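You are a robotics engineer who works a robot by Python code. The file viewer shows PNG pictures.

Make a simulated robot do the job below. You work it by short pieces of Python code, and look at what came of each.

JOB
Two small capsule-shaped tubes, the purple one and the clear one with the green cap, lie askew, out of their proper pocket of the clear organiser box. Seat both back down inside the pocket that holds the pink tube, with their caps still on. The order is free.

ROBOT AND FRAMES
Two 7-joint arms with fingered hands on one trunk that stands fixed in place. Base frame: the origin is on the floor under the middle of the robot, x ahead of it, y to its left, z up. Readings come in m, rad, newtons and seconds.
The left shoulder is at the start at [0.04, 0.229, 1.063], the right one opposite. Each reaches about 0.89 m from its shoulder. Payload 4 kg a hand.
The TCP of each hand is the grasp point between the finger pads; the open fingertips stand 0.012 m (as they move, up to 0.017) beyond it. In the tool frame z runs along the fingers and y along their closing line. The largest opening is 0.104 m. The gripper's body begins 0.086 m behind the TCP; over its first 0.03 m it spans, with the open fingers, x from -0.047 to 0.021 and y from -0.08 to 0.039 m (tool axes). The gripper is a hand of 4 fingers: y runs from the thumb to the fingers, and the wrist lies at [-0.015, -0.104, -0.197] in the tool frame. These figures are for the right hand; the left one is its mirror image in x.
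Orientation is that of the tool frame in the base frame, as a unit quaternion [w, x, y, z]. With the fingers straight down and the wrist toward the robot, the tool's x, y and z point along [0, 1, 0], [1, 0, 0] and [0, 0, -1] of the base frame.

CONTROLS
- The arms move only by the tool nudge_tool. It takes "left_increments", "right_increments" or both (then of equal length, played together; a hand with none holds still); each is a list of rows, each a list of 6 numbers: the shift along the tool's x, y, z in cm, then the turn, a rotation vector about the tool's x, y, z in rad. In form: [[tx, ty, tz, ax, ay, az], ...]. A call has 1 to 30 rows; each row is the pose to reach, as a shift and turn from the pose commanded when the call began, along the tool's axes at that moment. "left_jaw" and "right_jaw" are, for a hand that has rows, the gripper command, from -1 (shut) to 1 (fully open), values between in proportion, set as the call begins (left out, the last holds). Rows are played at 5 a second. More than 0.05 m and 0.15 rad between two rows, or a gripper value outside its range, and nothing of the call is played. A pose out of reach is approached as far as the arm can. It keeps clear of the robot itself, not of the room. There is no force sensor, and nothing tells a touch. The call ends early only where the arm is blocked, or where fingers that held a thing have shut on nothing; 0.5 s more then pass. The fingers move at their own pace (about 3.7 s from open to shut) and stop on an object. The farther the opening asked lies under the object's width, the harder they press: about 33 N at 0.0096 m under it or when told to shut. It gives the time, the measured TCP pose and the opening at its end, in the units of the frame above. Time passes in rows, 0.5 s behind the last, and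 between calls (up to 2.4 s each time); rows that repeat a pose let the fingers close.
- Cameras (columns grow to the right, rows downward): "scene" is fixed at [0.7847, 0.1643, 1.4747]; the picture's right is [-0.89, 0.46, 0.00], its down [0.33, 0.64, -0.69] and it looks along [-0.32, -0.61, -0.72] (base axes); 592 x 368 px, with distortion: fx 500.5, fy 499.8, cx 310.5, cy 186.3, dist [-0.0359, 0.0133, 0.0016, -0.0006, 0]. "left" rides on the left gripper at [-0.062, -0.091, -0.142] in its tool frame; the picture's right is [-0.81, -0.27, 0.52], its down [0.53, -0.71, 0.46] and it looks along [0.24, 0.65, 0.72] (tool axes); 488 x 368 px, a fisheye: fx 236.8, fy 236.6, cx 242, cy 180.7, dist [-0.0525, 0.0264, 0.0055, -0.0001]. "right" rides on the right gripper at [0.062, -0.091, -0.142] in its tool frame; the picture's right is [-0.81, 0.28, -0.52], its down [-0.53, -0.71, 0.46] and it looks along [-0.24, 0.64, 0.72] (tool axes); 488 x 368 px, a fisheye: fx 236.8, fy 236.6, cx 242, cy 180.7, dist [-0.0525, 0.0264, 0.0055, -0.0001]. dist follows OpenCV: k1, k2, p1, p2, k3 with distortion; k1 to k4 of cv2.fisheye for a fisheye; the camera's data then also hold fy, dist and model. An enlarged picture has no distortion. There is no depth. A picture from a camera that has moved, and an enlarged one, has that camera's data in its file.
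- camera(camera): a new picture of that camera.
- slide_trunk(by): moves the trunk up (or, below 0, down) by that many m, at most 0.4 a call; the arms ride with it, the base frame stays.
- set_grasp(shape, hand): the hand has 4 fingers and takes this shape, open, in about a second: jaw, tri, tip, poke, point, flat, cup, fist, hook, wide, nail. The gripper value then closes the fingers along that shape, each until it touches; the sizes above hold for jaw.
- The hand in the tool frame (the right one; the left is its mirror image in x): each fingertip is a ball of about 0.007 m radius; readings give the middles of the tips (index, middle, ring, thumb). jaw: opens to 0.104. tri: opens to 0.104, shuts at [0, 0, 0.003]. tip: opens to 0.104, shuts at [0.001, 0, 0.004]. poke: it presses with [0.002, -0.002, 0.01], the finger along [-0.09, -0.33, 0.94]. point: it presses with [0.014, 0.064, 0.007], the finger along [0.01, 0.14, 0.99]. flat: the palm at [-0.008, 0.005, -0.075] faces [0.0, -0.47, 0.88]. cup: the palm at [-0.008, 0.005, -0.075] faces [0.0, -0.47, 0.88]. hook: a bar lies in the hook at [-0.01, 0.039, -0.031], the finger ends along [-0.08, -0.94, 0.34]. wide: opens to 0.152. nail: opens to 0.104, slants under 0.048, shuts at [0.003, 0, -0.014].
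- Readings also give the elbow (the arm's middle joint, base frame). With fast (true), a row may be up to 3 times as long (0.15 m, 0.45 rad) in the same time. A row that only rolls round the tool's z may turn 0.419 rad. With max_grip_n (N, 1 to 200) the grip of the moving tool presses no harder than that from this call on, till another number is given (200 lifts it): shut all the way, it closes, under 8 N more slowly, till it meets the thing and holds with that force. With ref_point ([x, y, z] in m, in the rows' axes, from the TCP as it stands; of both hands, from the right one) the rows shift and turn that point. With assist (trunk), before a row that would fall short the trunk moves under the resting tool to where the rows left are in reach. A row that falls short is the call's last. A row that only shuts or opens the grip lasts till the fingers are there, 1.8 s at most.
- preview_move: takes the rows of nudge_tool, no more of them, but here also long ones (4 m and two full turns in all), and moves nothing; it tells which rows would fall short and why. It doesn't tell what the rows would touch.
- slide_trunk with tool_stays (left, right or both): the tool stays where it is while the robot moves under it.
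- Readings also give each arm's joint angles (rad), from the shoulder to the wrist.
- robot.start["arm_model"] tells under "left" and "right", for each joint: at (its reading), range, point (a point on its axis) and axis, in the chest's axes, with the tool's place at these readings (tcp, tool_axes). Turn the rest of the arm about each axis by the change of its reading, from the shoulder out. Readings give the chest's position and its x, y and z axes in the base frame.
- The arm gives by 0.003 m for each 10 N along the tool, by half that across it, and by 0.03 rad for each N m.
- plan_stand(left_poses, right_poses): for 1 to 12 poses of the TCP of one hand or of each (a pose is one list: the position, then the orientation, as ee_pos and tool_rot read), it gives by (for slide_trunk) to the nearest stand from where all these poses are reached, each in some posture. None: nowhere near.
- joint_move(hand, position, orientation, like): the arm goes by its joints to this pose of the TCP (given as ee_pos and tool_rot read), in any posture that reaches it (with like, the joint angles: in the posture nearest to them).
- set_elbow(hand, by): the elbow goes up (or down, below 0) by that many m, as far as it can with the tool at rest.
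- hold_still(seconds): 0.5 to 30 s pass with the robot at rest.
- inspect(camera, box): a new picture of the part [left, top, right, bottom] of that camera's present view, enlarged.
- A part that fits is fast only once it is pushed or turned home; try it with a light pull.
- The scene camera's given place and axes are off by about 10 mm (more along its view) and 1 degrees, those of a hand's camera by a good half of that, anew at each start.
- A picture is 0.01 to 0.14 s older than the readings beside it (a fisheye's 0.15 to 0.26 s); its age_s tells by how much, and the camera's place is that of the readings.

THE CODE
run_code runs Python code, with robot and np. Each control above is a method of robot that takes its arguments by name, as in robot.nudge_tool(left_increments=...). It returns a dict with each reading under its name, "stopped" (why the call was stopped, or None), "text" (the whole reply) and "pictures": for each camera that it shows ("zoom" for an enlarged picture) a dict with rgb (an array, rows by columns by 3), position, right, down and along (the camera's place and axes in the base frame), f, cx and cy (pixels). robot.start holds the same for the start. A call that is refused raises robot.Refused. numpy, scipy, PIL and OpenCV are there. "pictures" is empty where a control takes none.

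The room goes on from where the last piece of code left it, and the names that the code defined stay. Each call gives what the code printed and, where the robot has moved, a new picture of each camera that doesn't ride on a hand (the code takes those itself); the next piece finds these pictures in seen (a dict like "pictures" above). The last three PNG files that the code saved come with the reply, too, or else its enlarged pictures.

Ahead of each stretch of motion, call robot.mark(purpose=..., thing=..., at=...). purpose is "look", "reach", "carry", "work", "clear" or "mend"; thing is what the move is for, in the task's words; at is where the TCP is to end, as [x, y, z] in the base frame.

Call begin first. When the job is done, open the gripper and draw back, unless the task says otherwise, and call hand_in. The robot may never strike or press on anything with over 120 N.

Request:
begin()

```text
The code runs in /workdir/runs/start0.
t: 0.0
left_ee_pos: [0.5668, 0.0005, 0.9218]
left_tool_rot: [-0.001, 0.707, 0.707, -0.002]
left_gripper_width: 0.1035
left_shape: jaw
left_fingertips: [[-0.0063, 0.0583, 0.0028], [0.0108, 0.0587, 0.0041], [0.0284, 0.0606, -0.0002], [0.0007, -0.0586, 0.0018]]
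left_joint angles: [1.005, 0.002, -0.668, 1.775, 0.241, -2.039, 0.75]
left_elbow: [0.3427, 0.209, 0.8981]
right_ee_pos: [0.4297, -0.4291, 1.0311]
right_tool_rot: [0.001, 0.707, 0.707, -0.002]
right_gripper_width: 0.1036
right_shape: jaw
right_fingertips: [[0.0062, 0.0585, 0.003], [-0.0103, 0.0583, 0.0046], [-0.0283, 0.0588, -0.0003], [-0.0005, -0.0593, 0.0021]]
right_joint angles: [0.623, 1.349, 0.089, 2.096, 1.401, -1.728, 0.494]
right_elbow: [0.1056, -0.5652, 1.0196]
trunk travel left (down, up): [-0.268, 0.239]
chest position: [0.0145, -0.0, 1.0638]
chest axes: [[0.9999, -0.0002, -0.0135], [0.0002, 1.0, 0.0], [0.0135, 0.0, 0.9999]]
at 0 s; pictures: scene
```

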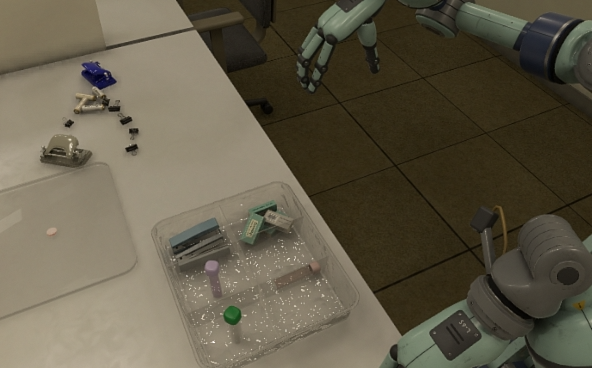

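```python
from PIL import Image
import os
print(robot.start.keys())
print(robot.start['text'])
def sv(p,name,s=1):
    im=Image.fromarray(p['rgb'])
    if s!=1: im=im.resize((int(im.width*s),int(im.height*s)),Image.LANCZOS)
    im.save(name)
z=robot.inspect(camera='scene',box=[140,170,370,368])
print({k:v for k,v in z['pictures']['zoom'].items() if k!='rgb'}, z['pictures']['zoom']['rgb'].shape)
sv(z['pictures']['zoom'],'z0.png')
l=robot.camera(camera='left'); r=robot.camera(camera='right')
print({k:v for k,v in l['pictures']['left'].items() if k!='rgb'})
sv(l['pictures']['left'],'l0.png',2); sv(r['pictures']['right'],'r0.png',2)
print(robot.start['arm_model'])
```

```text
dict_keys(['stopped', 'text', 't', 'left_ee_pos', 'left_tool_rot', 'left_gripper_width', 'left_shape', 'left_fingertips', 'left_joint angles', 'left_elbow', 'right_ee_pos', 'right_tool_rot', 'right_gripper_width', 'right_shape', 'right_fingertips', 'right_joint angles', 'right_elbow', 'trunk travel left (down, up)', 'chest position', 'chest axes', 'pictures', 'arm_model'])
t: 0.0
left_ee_pos: [0.5668, 0.0005, 0.9218]
left_tool_rot: [-0.001, 0.707, 0.707, -0.002]
left_gripper_width: 0.1035
left_shape: jaw
left_fingertips: [[-0.0063, 0.0583, 0.0028], [0.0108, 0.0587, 0.0041], [0.0284, 0.0606, -0.0002], [0.0007, -0.0586, 0.0018]]
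left_joint angles: [1.005, 0.002, -0.668, 1.775, 0.241, -2.039, 0.75]
left_elbow: [0.3427, 0.209, 0.8981]
right_ee_pos: [0.4297, -0.4291, 1.0311]
right_tool_rot: [0.001, 0.707, 0.707, -0.002]
right_gripper_width: 0.1036
right_shape: jaw
right_fingertips: [[0.0062, 0.0585, 0.003], [-0.0103, 0.0583, 0.0046], [-0.0283, 0.0588, -0.0003], [-0.0005, -0.0593, 0.0021]]
right_joint angles: [0.623, 1.349, 0.089, 2.096, 1.401, -1.728, 0.494]
right_elbow: [0.1056, -0.5652, 1.0196]
trunk travel left (down, up): [-0.268, 0.239]
chest position: [0.0145, -0.0, 1.0638]
chest axes: [[0.9999, -0.0002, -0.0135], [0.0002, 1.0, 0.0], [0.0135, 0.0, 0.9999]]
{'position': array([0.7847, 0.1643, 1.4747]), 'right': array([-0.8867,  0.4623,  0.    ]), 'down': array([ 0.3336,  0.64  , -0.6922]), 'along': array([-0.32  , -0.6138, -0.7217]), 'f': 936.7, 'cx': 400.5, 'cy': 30.8, 'age_s': 0.104} (373, 592, 3)
{'position': array([ 0.4769, -0.0617,  1.0649]), 'right': array([-0.2752, -0.8108, -0.5165]), 'down': array([-0.7141,  0.5322, -0.4548]), 'along': array([ 0.6438,  0.2436, -0.7255]), 'f': 236.8, 'cx': 242.0, 'cy': 180.7, 'fy': 236.6, 'dist': array([-0.0525,  0.0264,  0.0055, -0.0001]), 'model': 'fisheye', 'age_s': 0.197}
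{'left': {'at': [1.00548, 0.00175, -0.66933, 1.77517, 0.24033, -2.03854, 0.74979], 'range': [[-1.15192, 2.96706], [-0.40143, 2.56563], [-2.56563, 2.56563], [0.03491, 2.51327], [-2.86234, 2.86234], [-2.00713, 2.00713], [-3.00197, 3.00197]], 'point': [[0.0257, 0.158, 0.0007], [0.0257, 0.2289, 0.0007], [0.1137, 0.2291, -0.0535], [0.3316, 0.2107, -0.1596], [0.3828, 0.1455, -0.0944], [0.4323, 0.0151, 0.0686], [0.4665, 0.0151, 0.0255]], 'axis': [[0.0, -1.0, 0.0], [0.5243, 0.0, 0.8515], [-0.8515, -0.0018, 0.5243], [-0.3241, -0.7843, -0.529], [-0.2308, 0.6078, -0.7598], [-0.5332, -0.7322, -0.4238], [-0.6224, 0.0002, 0.7827]], 'slides': [False, False, False, False, False, False, False], 'tcp': [0.5418, 0.0001, -0.1259], 'tool_axes': [[-0.0003, 1.0, -0.0005], [0.9997, 0.0003, 0.0261], [0.0261, -0.0005, -0.9997]]}, 'right': {'at': [0.62238, 1.34949, 0.08936, 2.09544, 1.40132, -1.72805, 0.49358], 'range': [[-1.15192, 2.96706], [-0.40143, 2.56563], [-2.56563, 2.56563], [0.03491, 2.51327], [-2.86234, 2.86234], [-2.00713, 2.00713], [-3.00197, 3.00197]], 'point': [[0.0257, -0.1579, 0.0007], [0.0257, -0.2289, 0.0007], [0.0391, -0.3297, -0.0175], [0.0934, -0.5656, -0.04], [0.1671, -0.5439, 0.0322], [0.2923, -0.4427, 0.1739], [0.3265, -0.4429, 0.1309]], 'axis': [[0.0, -1.0, 0.0], [-0.8046, 0.0, -0.5938], [0.1303, -0.9756, -0.1766], [-0.6488, -0.2186, 0.7289], [0.5836, 0.4718, 0.6609], [0.372, -0.8788, 0.2989], [0.6215, -0.0033, -0.7834]], 'slides': [False, False, False, False, False, False, False], 'tcp': [0.4016, -0.4286, -0.0207], 'tool_axes': [[-0.0009, 1.0, -0.005], [0.9997, 0.001, 0.0249], [0.0249, -0.005, -0.9997]]}}
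at 0 s; pictures: z0.png, l0.png, r0.png
```

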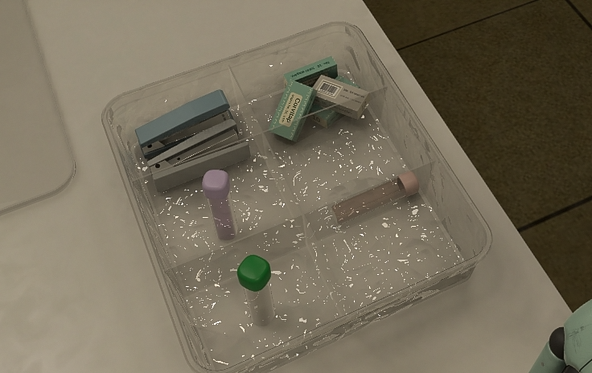

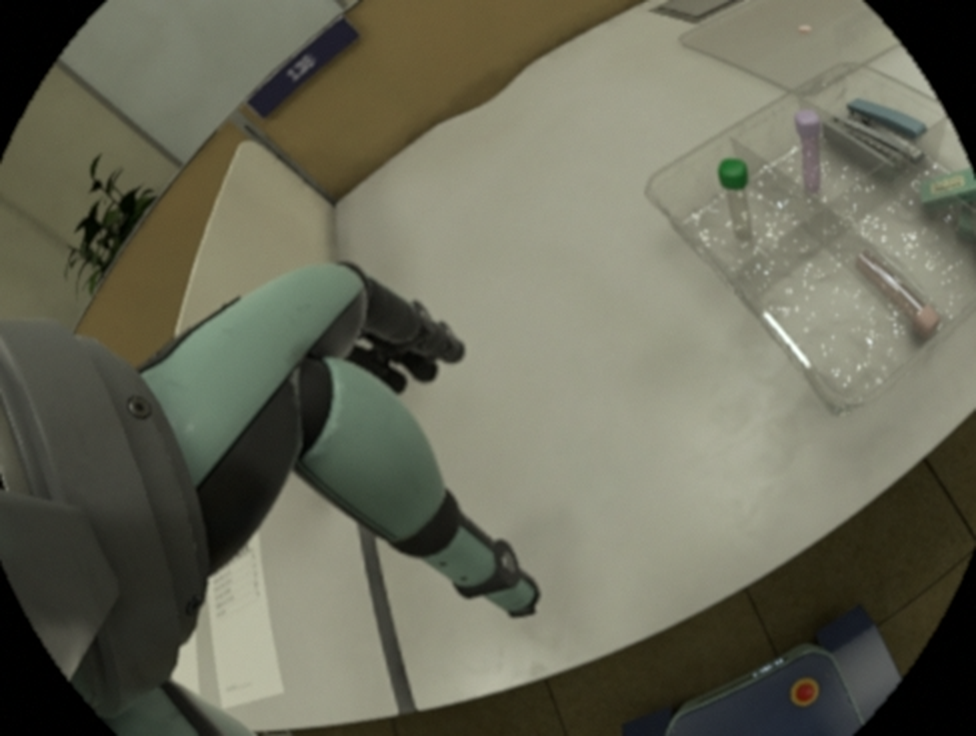

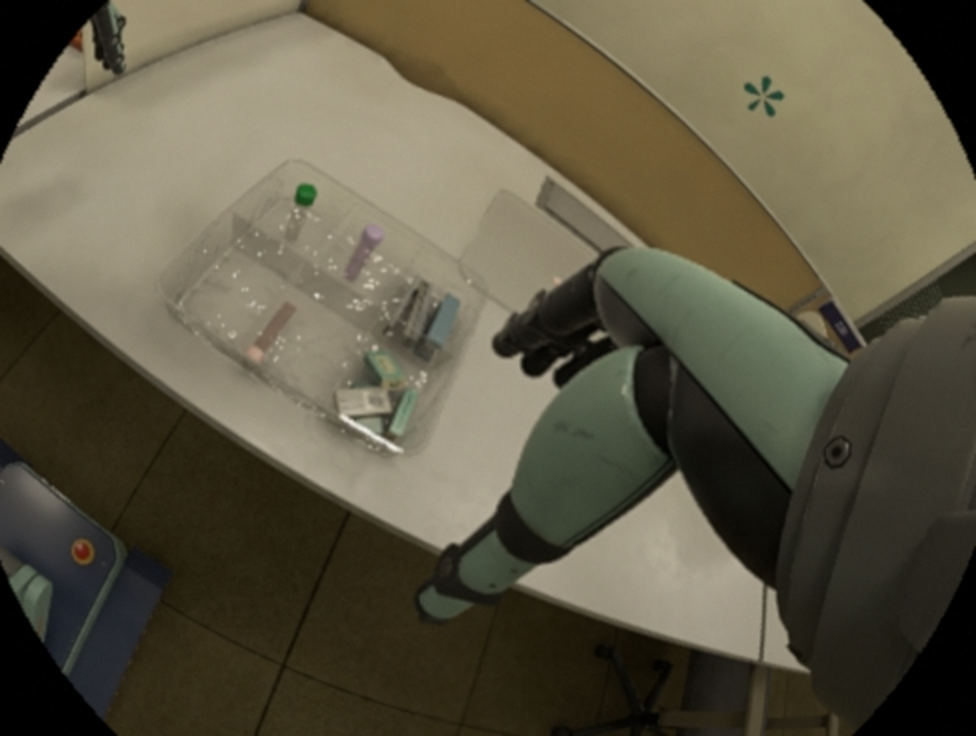

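```python
def zoom(cam,box,name,s=1.6):
    z=robot.inspect(camera=cam,box=box)['pictures']['zoom']
    sv(z,name,s); return z
zs=zoom('scene',[185,245,335,355],'zs.png',2)
zl=zoom('left',[315,25,488,215],'zl.png',2)
zr=zoom('right',[70,70,250,235],'zr.png',2)
for z in (zs,zl,zr): print({k:v for k,v in z.items() if k!='rgb'},z['rgb'].shape)
```

```text
{'position': array([0.7847, 0.1643, 1.4747]), 'right': array([-0.8867,  0.4623,  0.    ]), 'down': array([ 0.3336,  0.64  , -0.6922]), 'along': array([-0.32  , -0.6138, -0.7217]), 'f': 1687.0, 'cx': 466.8, 'cy': -198.4, 'age_s': 0.104} (373, 592, 3)
{'position': array([ 0.4769, -0.0617,  1.0649]), 'right': array([-0.2752, -0.8108, -0.5165]), 'down': array([-0.7141,  0.5322, -0.4548]), 'along': array([ 0.6438,  0.2436, -0.7255]), 'f': 203.7, 'cx': 51.0, 'cy': 436.6, 'age_s': 0.197} (488, 488, 3)
{'position': array([ 0.3395, -0.3647,  1.1727]), 'right': array([ 0.2768, -0.8078,  0.5204]), 'down': array([-0.7145, -0.5352, -0.4506]), 'along': array([ 0.6425, -0.247 , -0.7253]), 'f': 459.7, 'cx': 470.9, 'cy': 327.2, 'age_s': 0.213} (488, 488, 3)
at 0 s; pictures: zs.png, zl.png, zr.png
```

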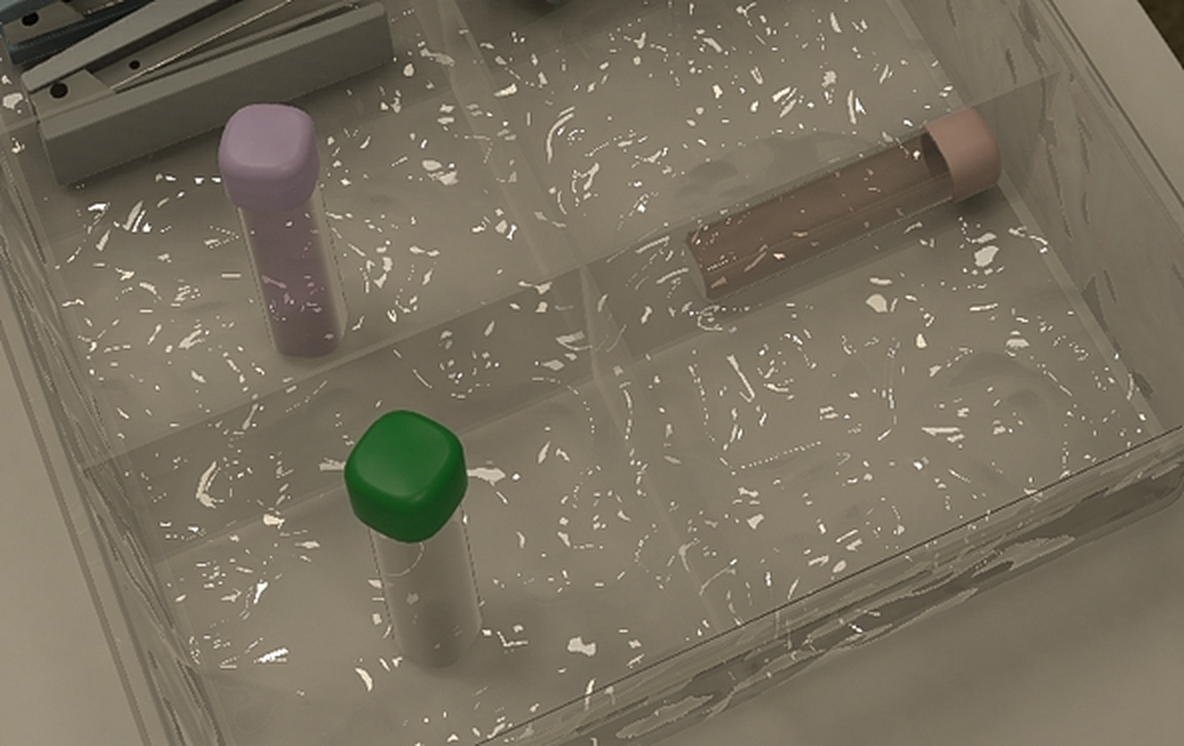

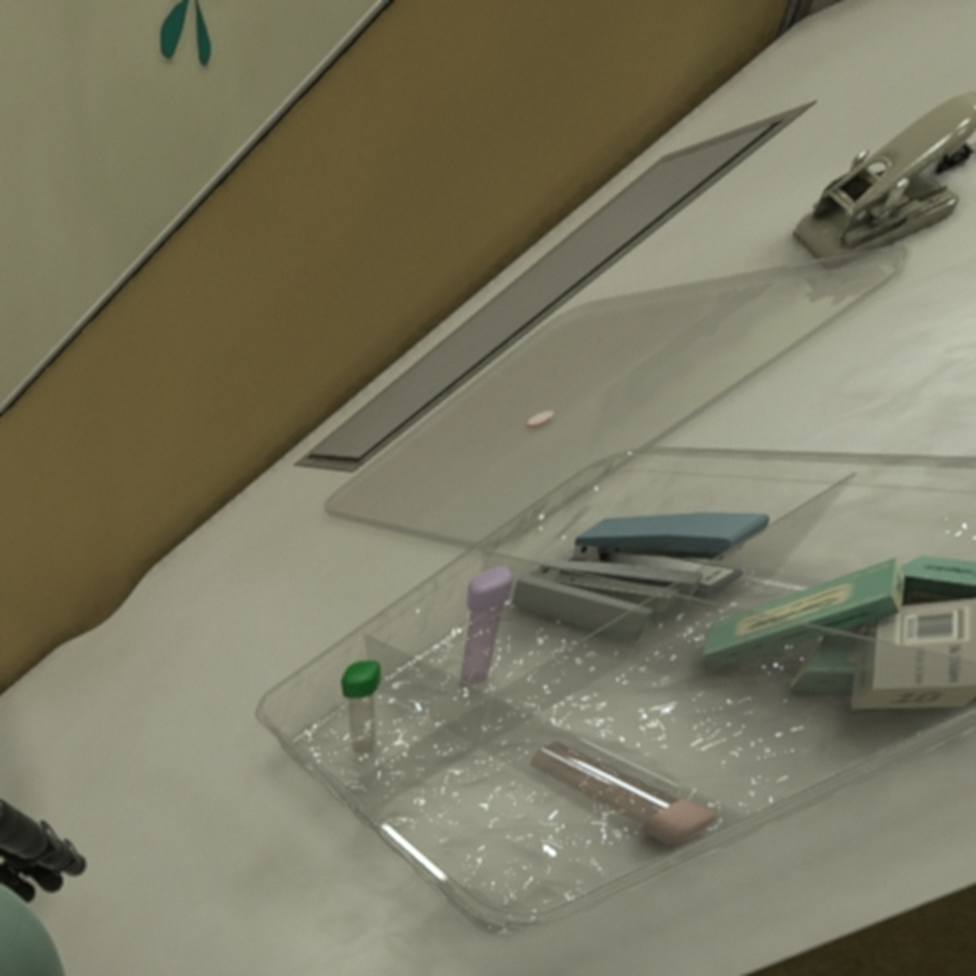

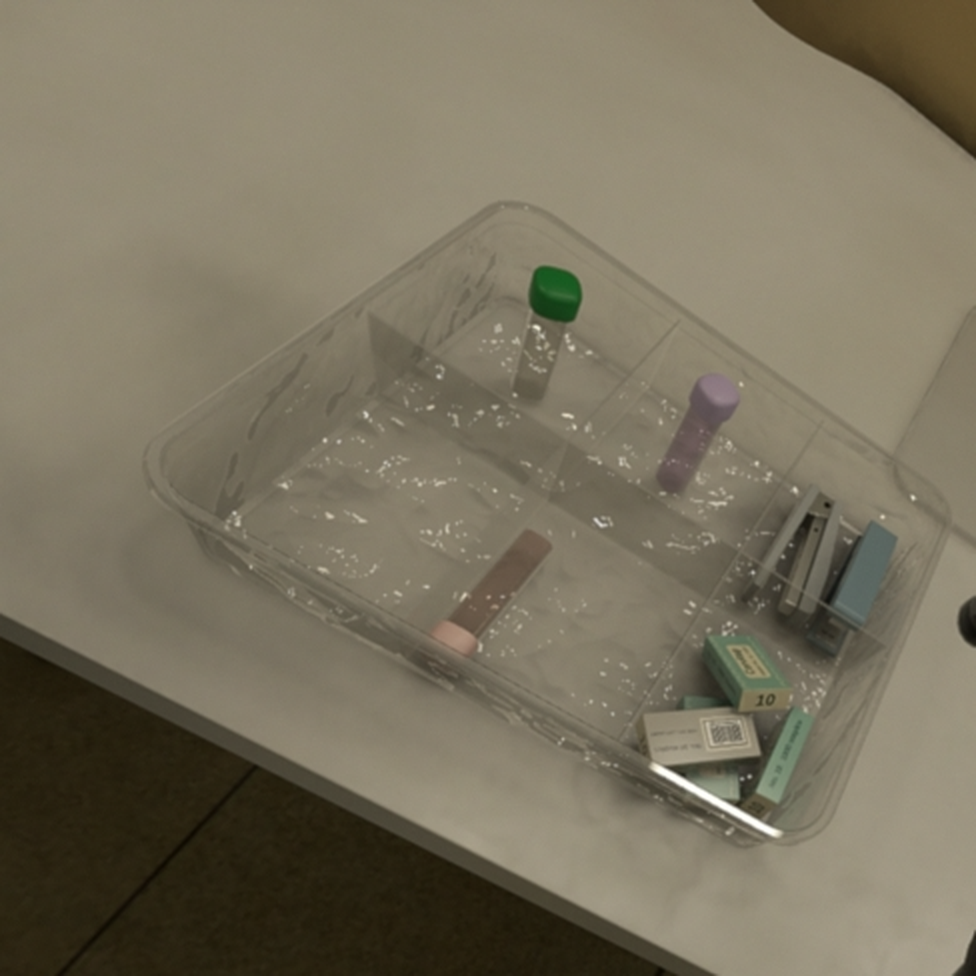

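```python
import cv2
from scipy.spatial.transform import Rotation as Rot
def ray(p,u,v,s=1):
    u=(u+0.5)/s-0.5; v=(v+0.5)/s-0.5
    if 'dist' in p and p.get('dist') is not None:
        K=np.array([[p['f'],0,p['cx']],[0,p.get('fy',p['f']),p['cy']],[0,0,1]])
        pt=np.array([[[u,v]]],float)
        if p.get('model')=='fisheye': x,y=cv2.fisheye.undistortPoints(pt,K,np.array(p['dist'],float))[0,0]
        else: x,y=cv2.undistortPoints(pt,K,np.array(p['dist'],float))[0,0]
    else:
        x=(u-p['cx'])/p['f']; y=(v-p['cy'])/p['f']
    d=np.array(p['along'])+x*np.array(p['right'])+y*np.array(p['down'])
    return np.array(p['position'],float), d/np.linalg.norm(d)
def tri(rays):
    A=np.zeros((3,3));b=np.zeros(3)
    for o,d in rays:
        M=np.eye(3)-np.outer(d,d);A+=M;b+=M@o
    X=np.linalg.solve(A,b)
    return X,[round(float(np.linalg.norm(np.cross(X-o,d)))*1000,1) for o,d in rays]
def onz(r,z):
    o,d=r; return o+d*(z-o[2])/d[2]
def proj(p,X,s=1):
    X=np.atleast_2d(X)-np.array(p['position'])
    c=np.stack([X@np.array(p['right']),X@np.array(p['down']),X@np.array(p['along'])],1)
    if 'dist' in p and p.get('dist') is not None:
        K=np.array([[p['f'],0,p['cx']],[0,p.get('fy',p['f']),p['cy']],[0,0,1]])
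        if p.get('model')=='fisheye': uv=cv2.fisheye.projectPoints(c[None],np.zeros(3),np.zeros(3),K,np.array(p['dist'],float))[0][0]
        else: uv=cv2.projectPoints(c,np.zeros(3),np.zeros(3),K,np.array(p['dist'],float))[0][:,0]
    else:
        uv=np.stack([p['cx']+p['f']*c[:,0]/c[:,2],p['cy']+p['f']*c[:,1]/c[:,2]],1)
    return (uv+0.5)*s-0.5
np.set_printoptions(precision=4,suppress=True)
pts={
'gcap':[(zs,406,475),(zl,361,678),(zr,555,293)],
'pcap':[(zs,269,157),(zl,490,589),(zr,714,398)],
'gbot':[(zs,438,635),(zl,363,745),(zr,530,390)],
'pbot':[(zs,307,330),(zl,474,680),(zr,671,480)],
'pinkcap':[(zs,962,155),(zl,680,822),(zr,452,641)],
'pinkend':[(zs,700,265),(zl,545,754),(zr,538,540)],
'div1far':[(zs,85,468),(zl,366,635),(zr,680,321)],
'div2far':[(zl,484,550),(zr,822,422)],
'midR':[(zl,856,473),(zr,886,646)],
'cross1top':[(zs,584,265),(zr,570,442)],
}
for k,v in pts.items():
    print(k,*tri([ray(p,u,w,2) for p,u,w in v]))
za=zoom('scene',[140,170,260,290],'za.png',2)
zb=zoom('scene',[225,175,345,295],'zb.png',2)
zc=zoom('right',[110,135,210,225],'zc.png',2)
```

```text
gcap [ 0.7172 -0.2198  0.8142] [2.9, 2.7, 2.7]
pcap [ 0.7165 -0.3108  0.8169] [3.8, 3.3, 3.6]
gbot [ 0.7189 -0.2203  0.7401] [3.7, 4.3, 3.6]
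pbot [ 0.7172 -0.311   0.7409] [3.2, 2.5, 3.3]
pinkcap [ 0.5518 -0.2795  0.7501] [6.3, 2.5, 4.4]
pinkend [ 0.6253 -0.2787  0.7502] [4.8, 2.9, 3.8]
div1far [ 0.7785 -0.2667  0.7927] [2.8, 2.4, 3.1]
div2far [ 0.7875 -0.368   0.7875] [1.0, 1.0]
midR [ 0.6656 -0.4638  0.7857] [0.7, 0.7]
cross1top [ 0.6568 -0.2681  0.7892] [3.9, 3.9]
at 0 s; pictures: za.png, zb.png, zc.png
```

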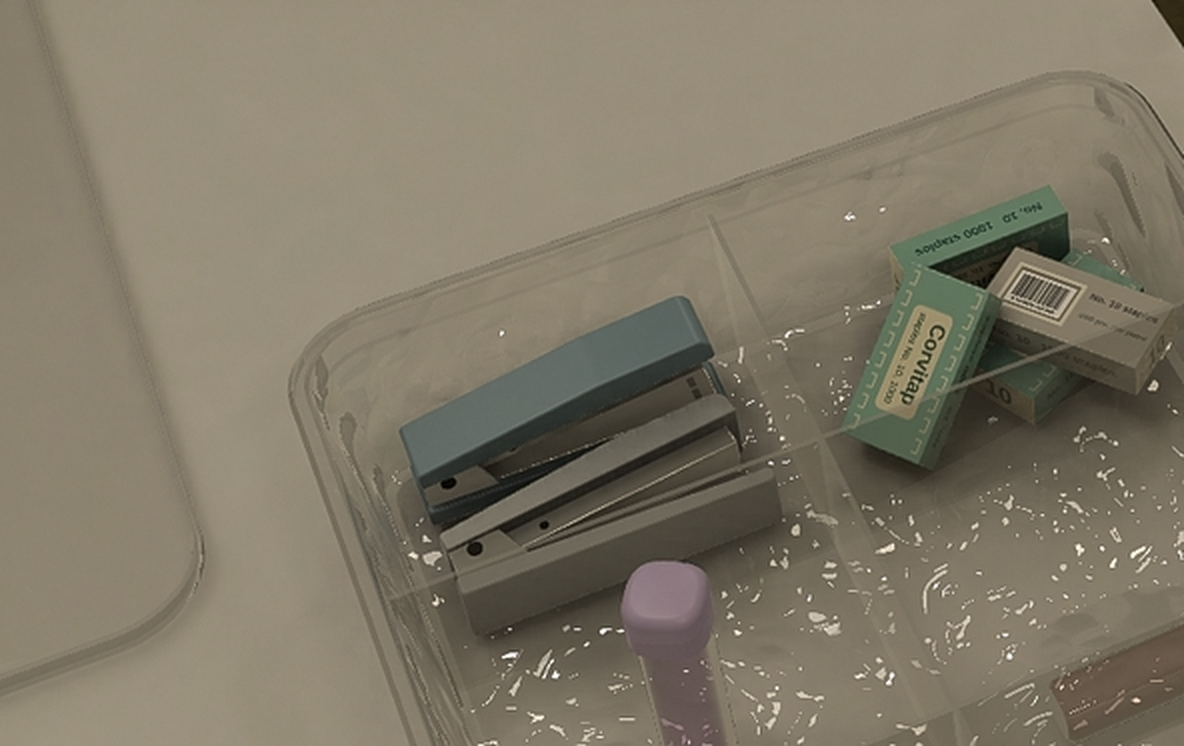

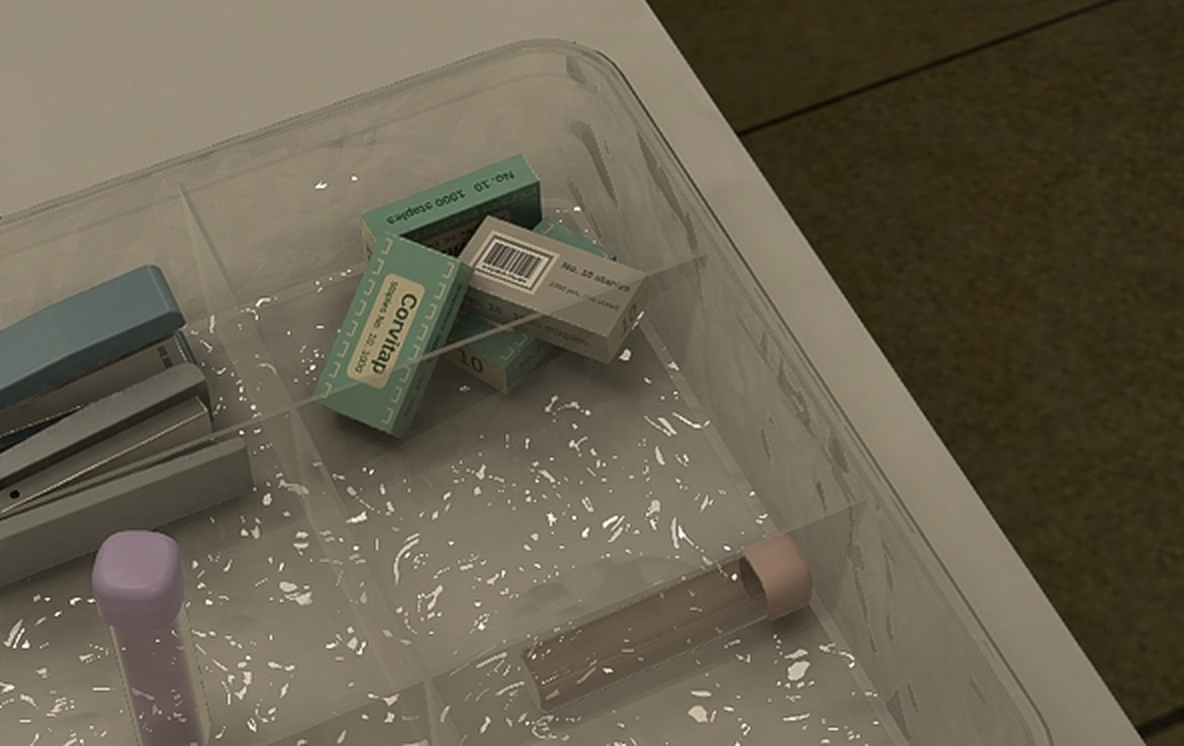

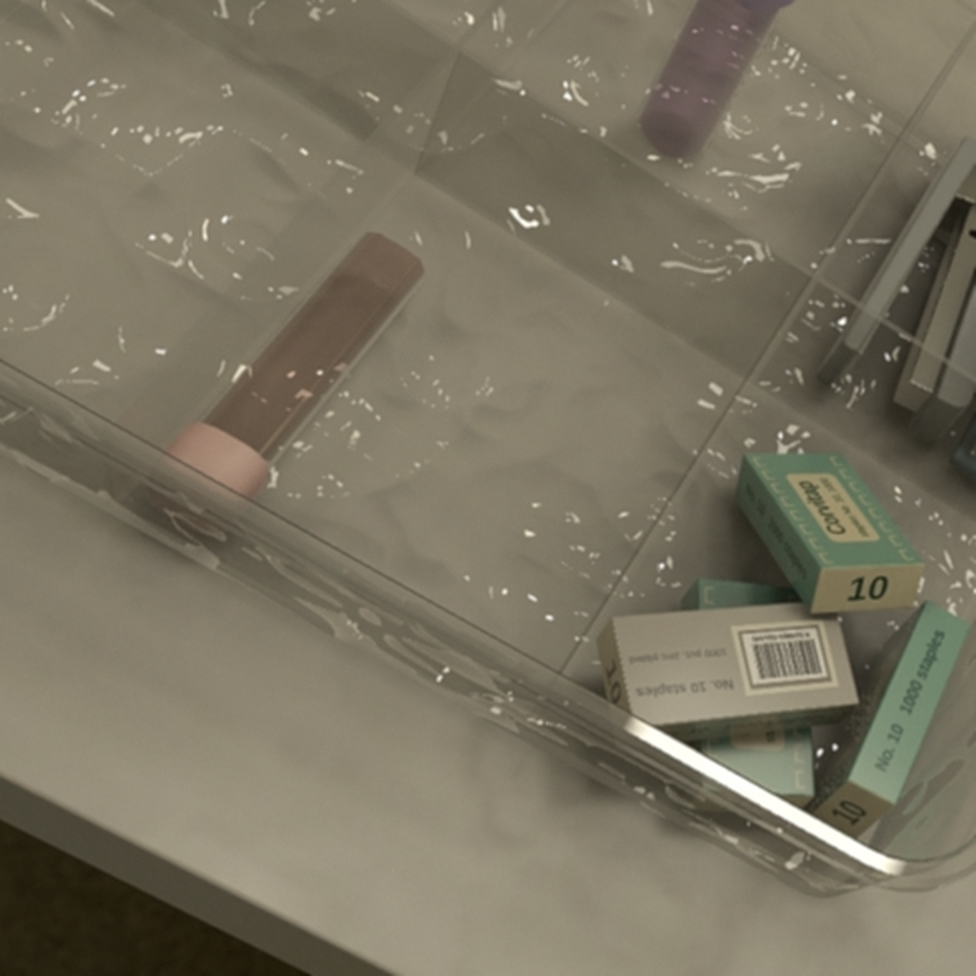

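```python
zd=zoom('scene',[280,20,400,100],'zd.png',2)
ze=zoom('right',[135,80,205,150],'ze.png',2)
zf=zoom('left',[350,45,430,130],'zf.png',2)
```

```text
at 0 s; pictures: zd.png, ze.png, zf.png
```

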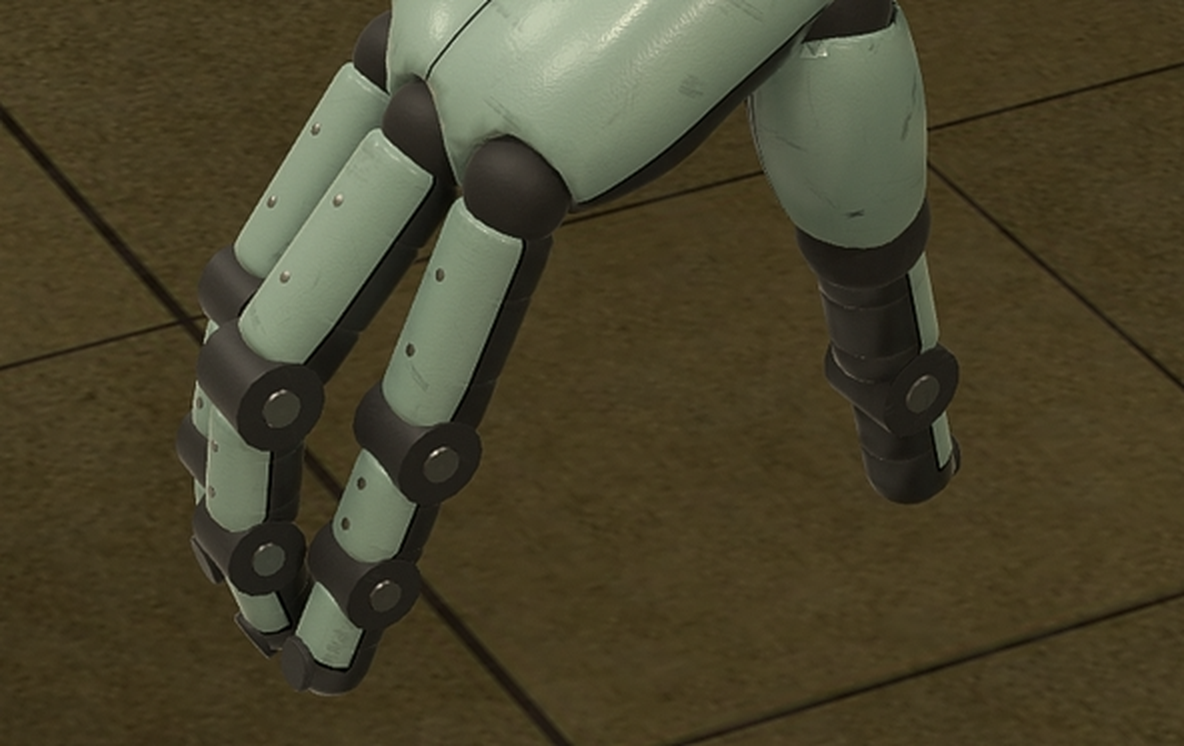

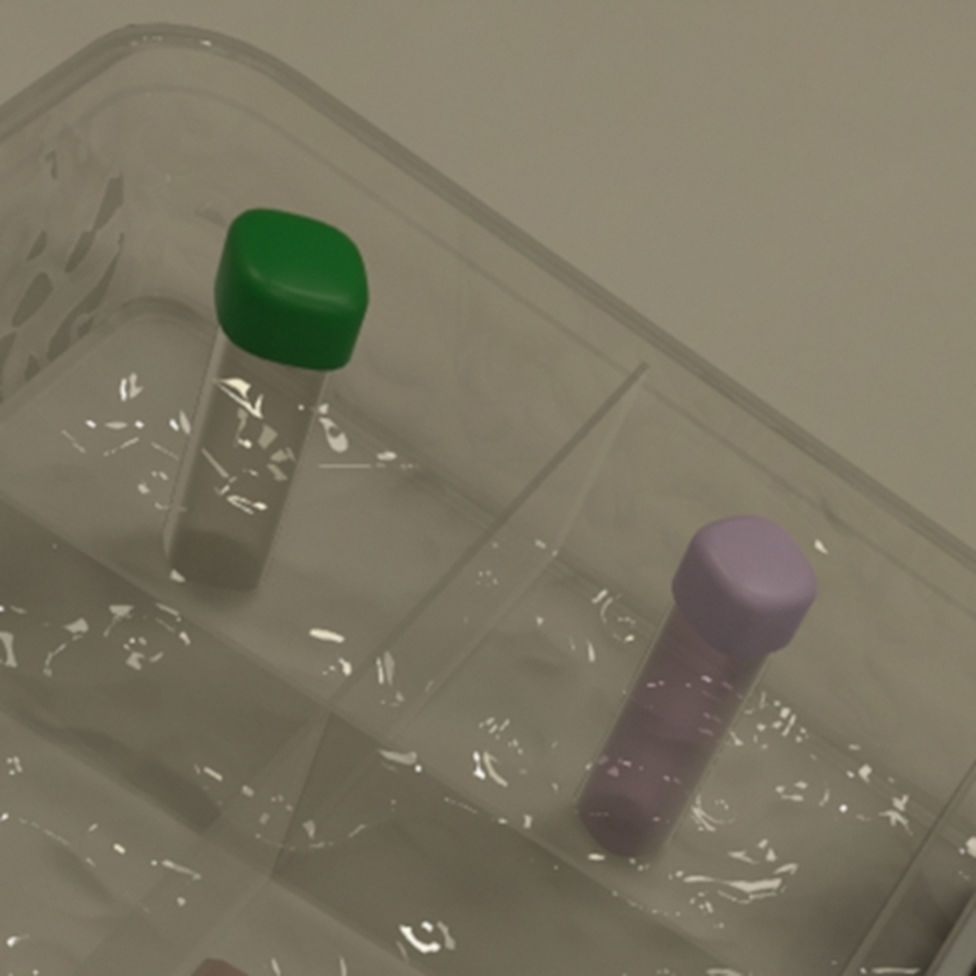

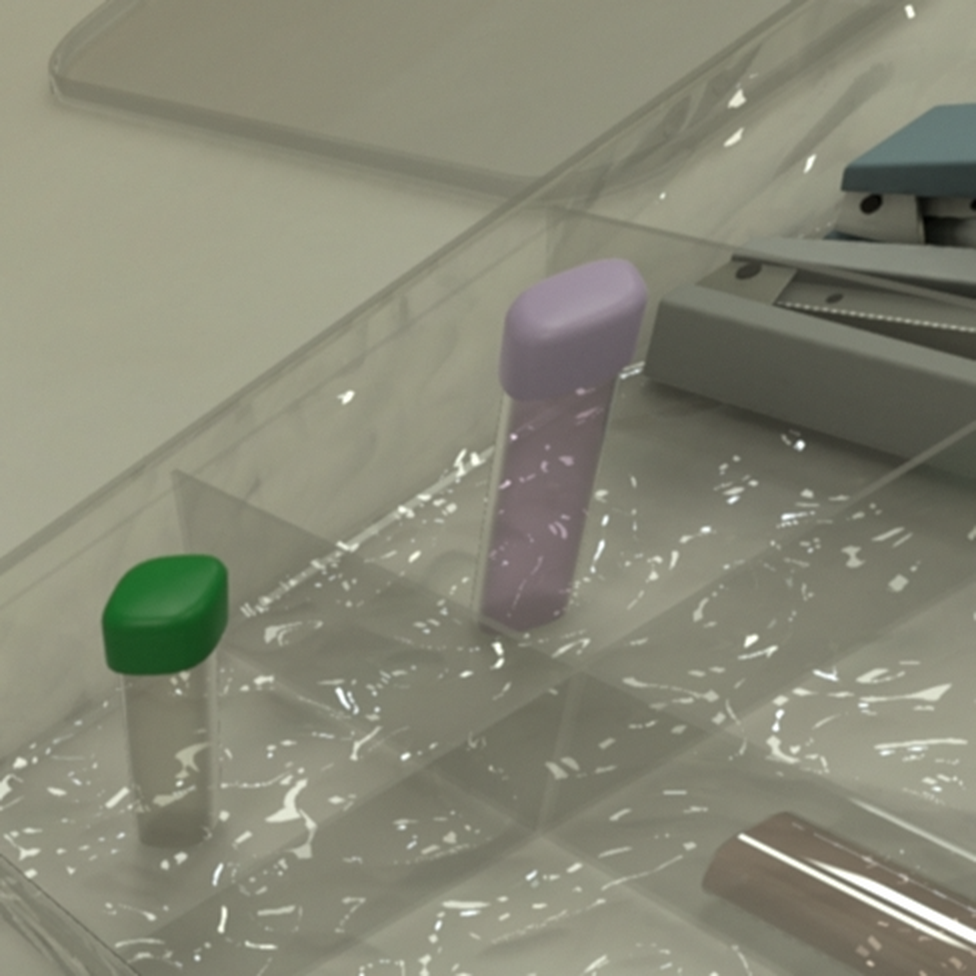

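```python
zg=zoom('right',[155,130,250,230],'zg.png',2)
zh=zoom('left',[410,35,487,125],'zh.png',2)
zi=zoom('scene',[195,250,265,355],'zi.png',2)
```

```text
at 0 s; pictures: zg.png, zh.png, zi.png
```

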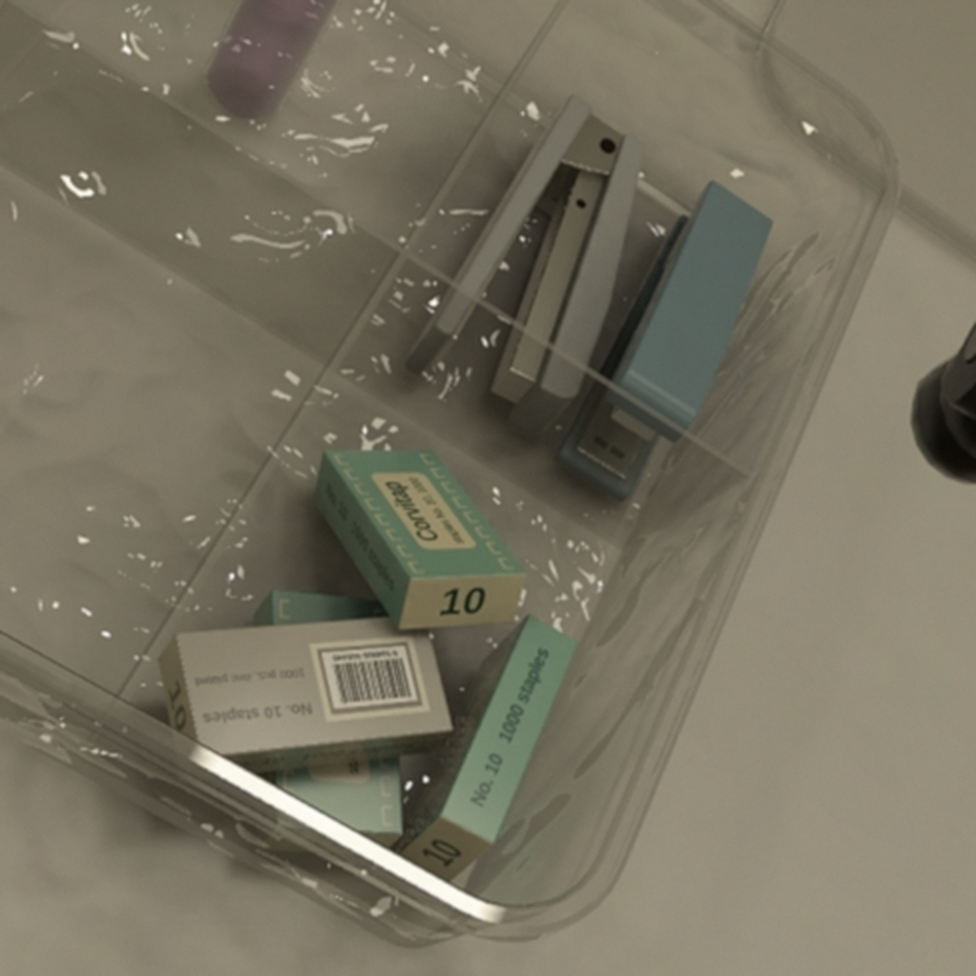

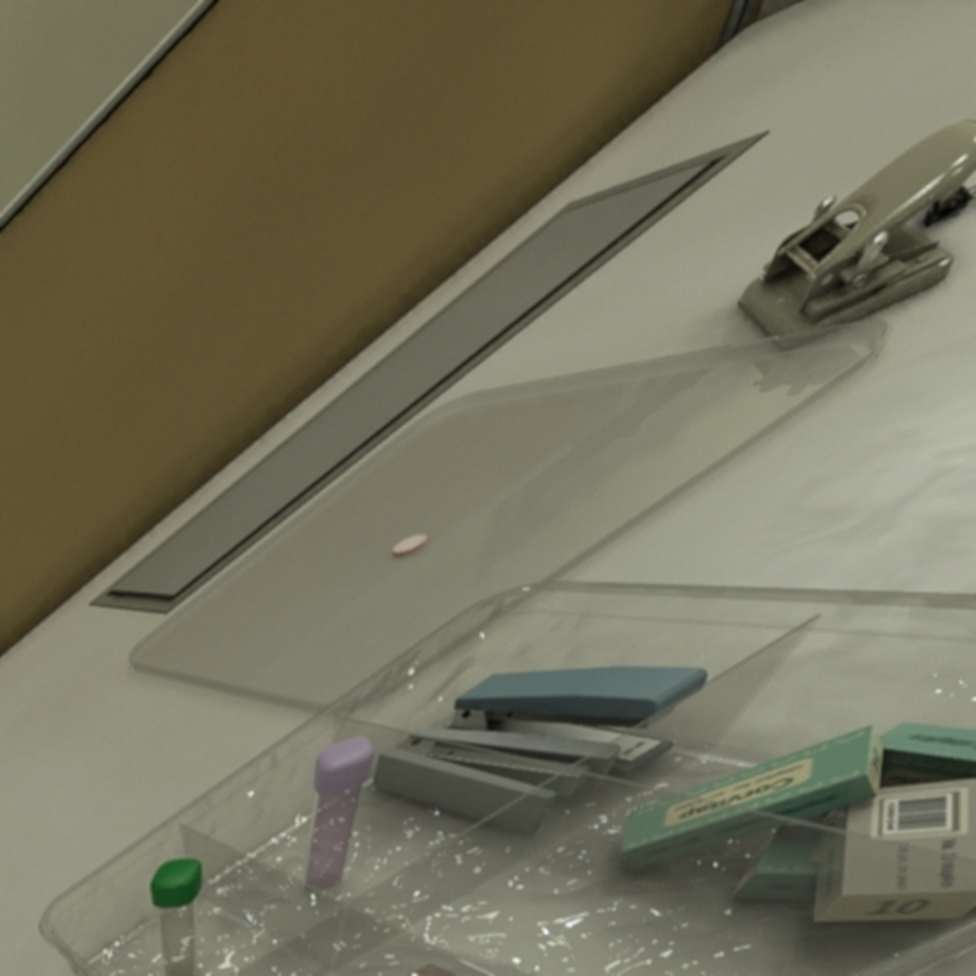

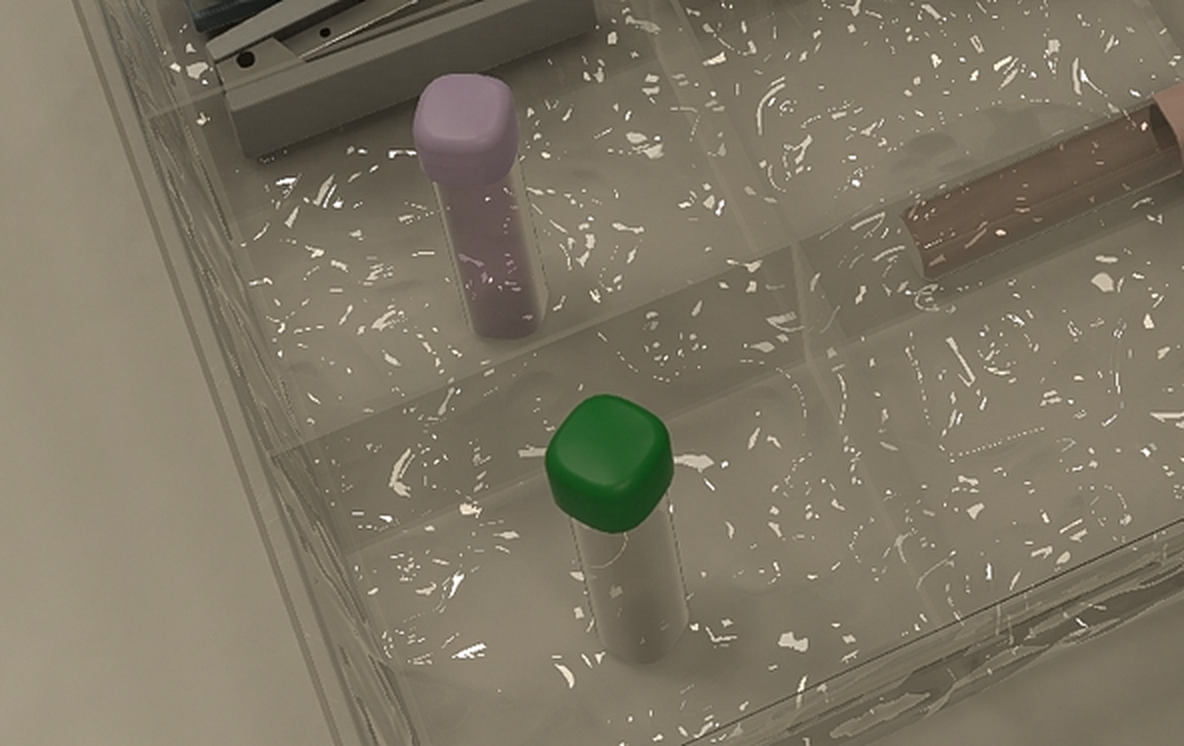

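```python
def Rq(q): return Rot.from_quat([q[1],q[2],q[3],q[0]]).as_matrix()
def tips(st,h): return np.array(st[h+'_ee_pos'])+np.array(st[h+'_fingertips'])@Rq(st[h+'_tool_rot']).T
S0=robot.start
def draw(p,P,name,s=2,rad=None,lines=None):
    im=np.array(Image.fromarray(p['rgb']).resize((p['rgb'].shape[1]*s,p['rgb'].shape[0]*s),Image.LANCZOS)).copy()
    if P is not None:
      for X in np.atleast_2d(P):
        u,v=proj(p,X,s)[0]
        if abs(u)>5000 or abs(v)>5000: continue
        cv2.drawMarker(im,(int(round(u)),int(round(v))),(255,0,0),cv2.MARKER_CROSS,10,1)
        if rad:
            d=X-p['position']; d/=np.linalg.norm(d); a=np.cross(d,[0,0,1]);a/=np.linalg.norm(a);b=np.cross(d,a)
            th=np.linspace(0,2*np.pi,40)
            c=proj(p,X+rad*(np.outer(np.cos(th),a)+np.outer(np.sin(th),b)),s)
            cv2.polylines(im,[np.round(c).astype(np.int32)],True,(255,255,0),1)
    for L in (lines or []):
        L=np.array(L); Q=np.concatenate([np.linspace(L[i],L[i+1],8) for i in range(len(L)-1)])
        cv2.polylines(im,[np.round(proj(p,Q,s)).astype(np.int32)],False,(0,255,255),1)
    Image.fromarray(im).save(name)
zj=robot.inspect(camera='right',box=[190,140,320,325])['pictures']['zoom']
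zk=robot.inspect(camera='left',box=[160,135,290,320])['pictures']['zoom']
draw(zd,tips(S0,'right'),'a.png',rad=0.007)
draw(zj,tips(S0,'right'),'b.png',rad=0.007)
draw(zk,tips(S0,'left'),'c.png',rad=0.007)
for z,h in((zd,'right'),(zj,'right'),(zk,'left')): print(proj(z,tips(S0,h),2))
```

```text
[[268.2092 563.7216]
 [225.4302 521.8743]
 [175.6024 445.7136]
 [841.017  363.3577]]
[[476.3723 142.4057]
 [534.2853 189.4848]
 [615.2655 222.6877]
 [311.0136 768.3018]]
[[533.6423 169.8018]
 [471.3792 215.9998]
 [392.1895 244.6689]
 [699.0746 794.2605]]
at 0 s; pictures: a.png, b.png, c.png
```

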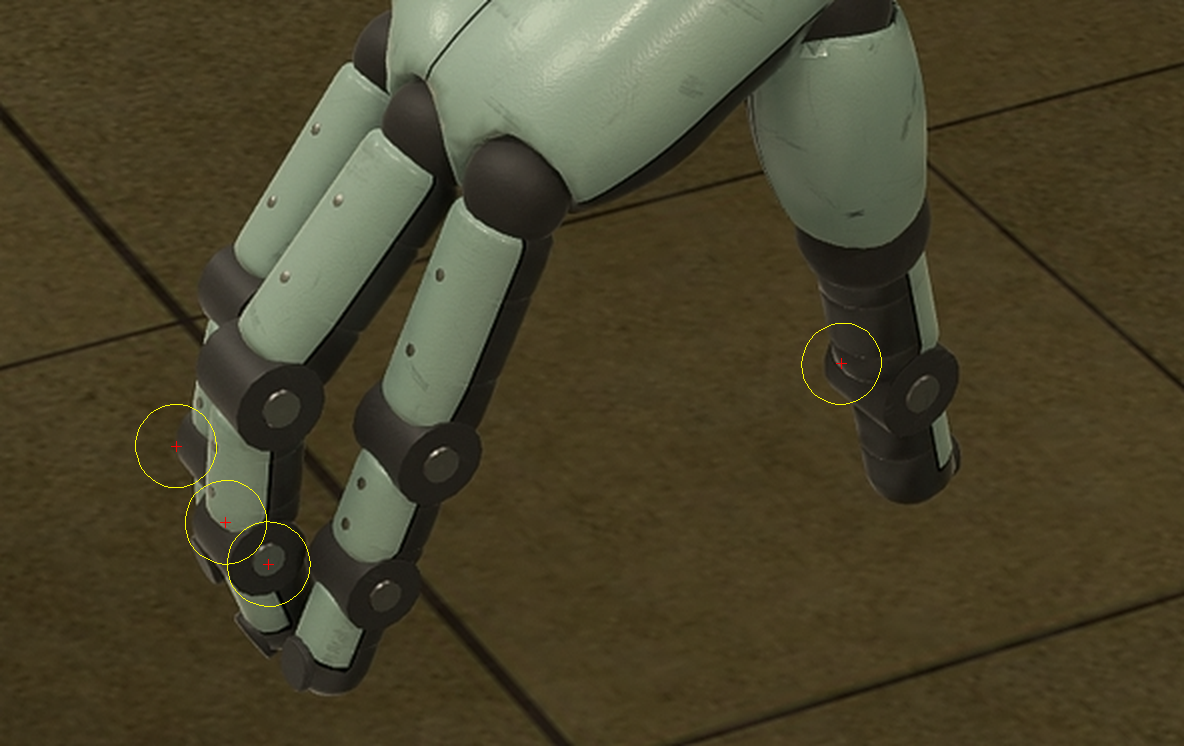

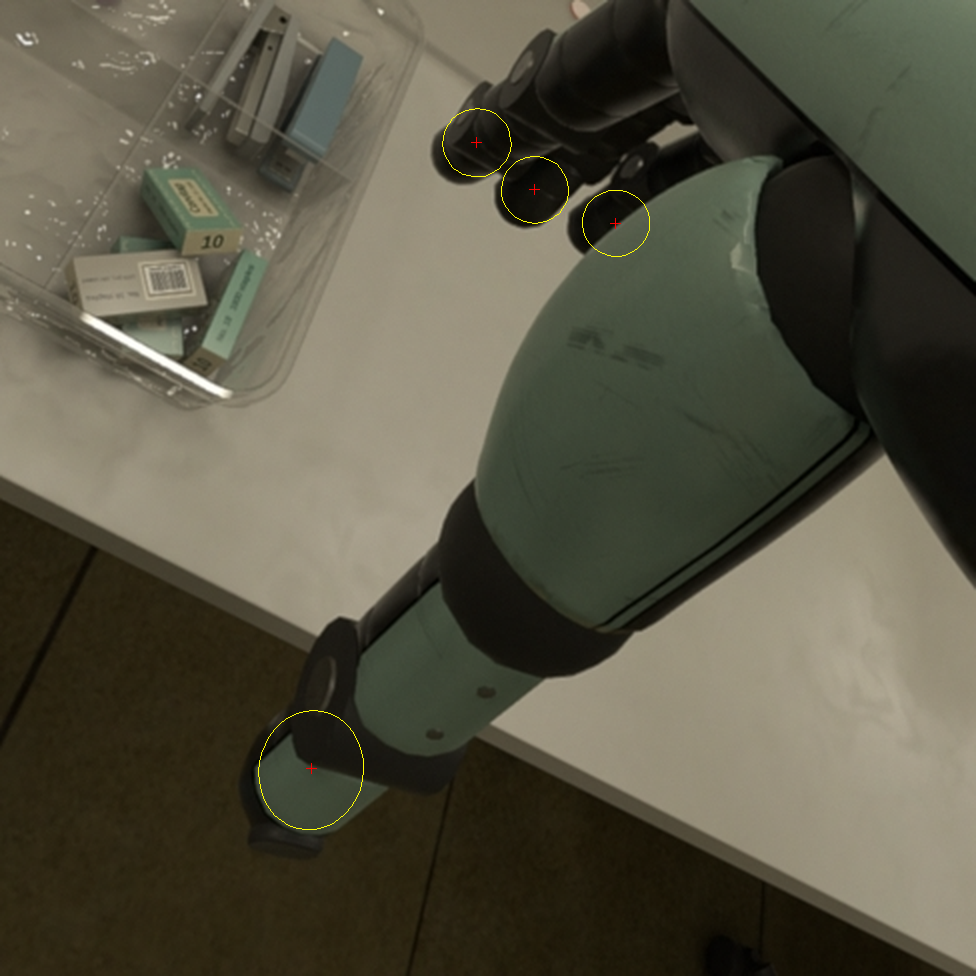

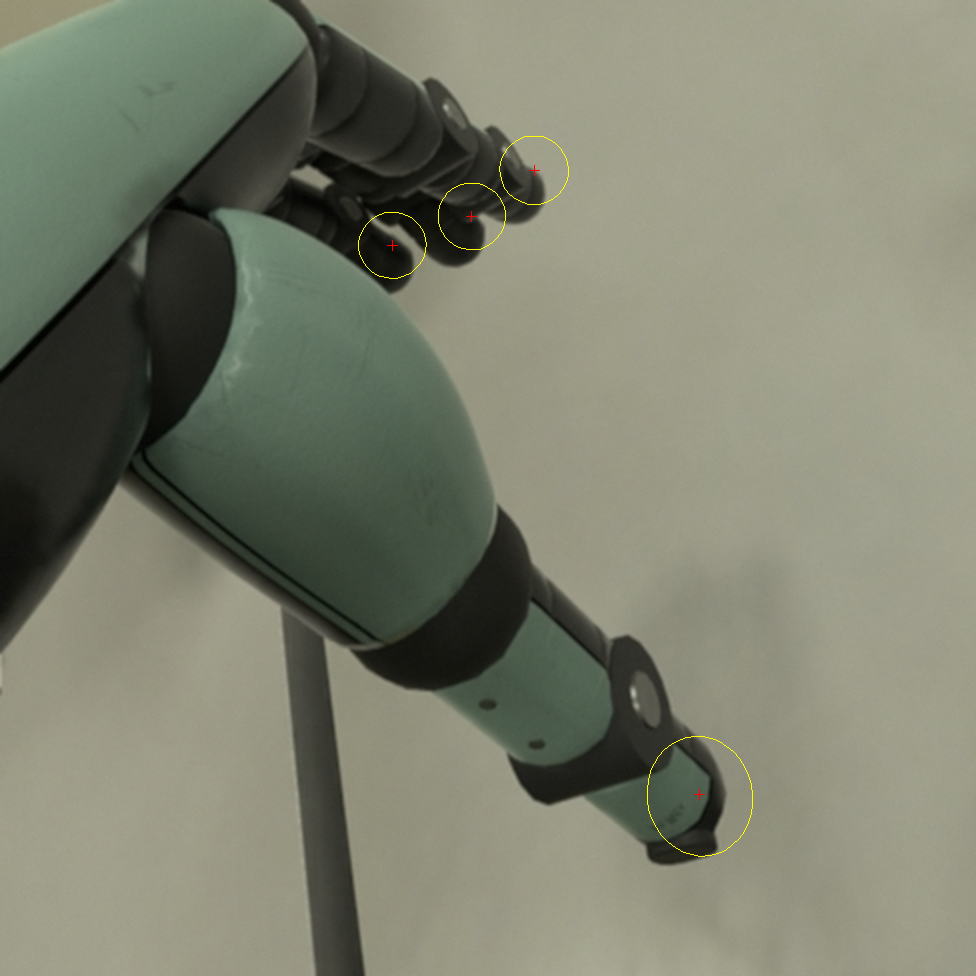

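```python
zm=robot.inspect(camera='right',box=[30,0,90,50])['pictures']['zoom']
draw(zm,tips(S0,'left'),'a.png',rad=0.007); print(proj(zm,tips(S0,'left'),2))
zn=zoom('right',[225,80,325,160],'zn.png',2)
zo=zoom('scene',[0,120,150,260],'zo.png',2)
```

```text
[[648.5457 804.2808]
 [602.0893 773.7928]
 [550.8262 723.2108]
 [179.7317 805.8404]]
at 0 s; pictures: a.png, zn.png, zo.png
```

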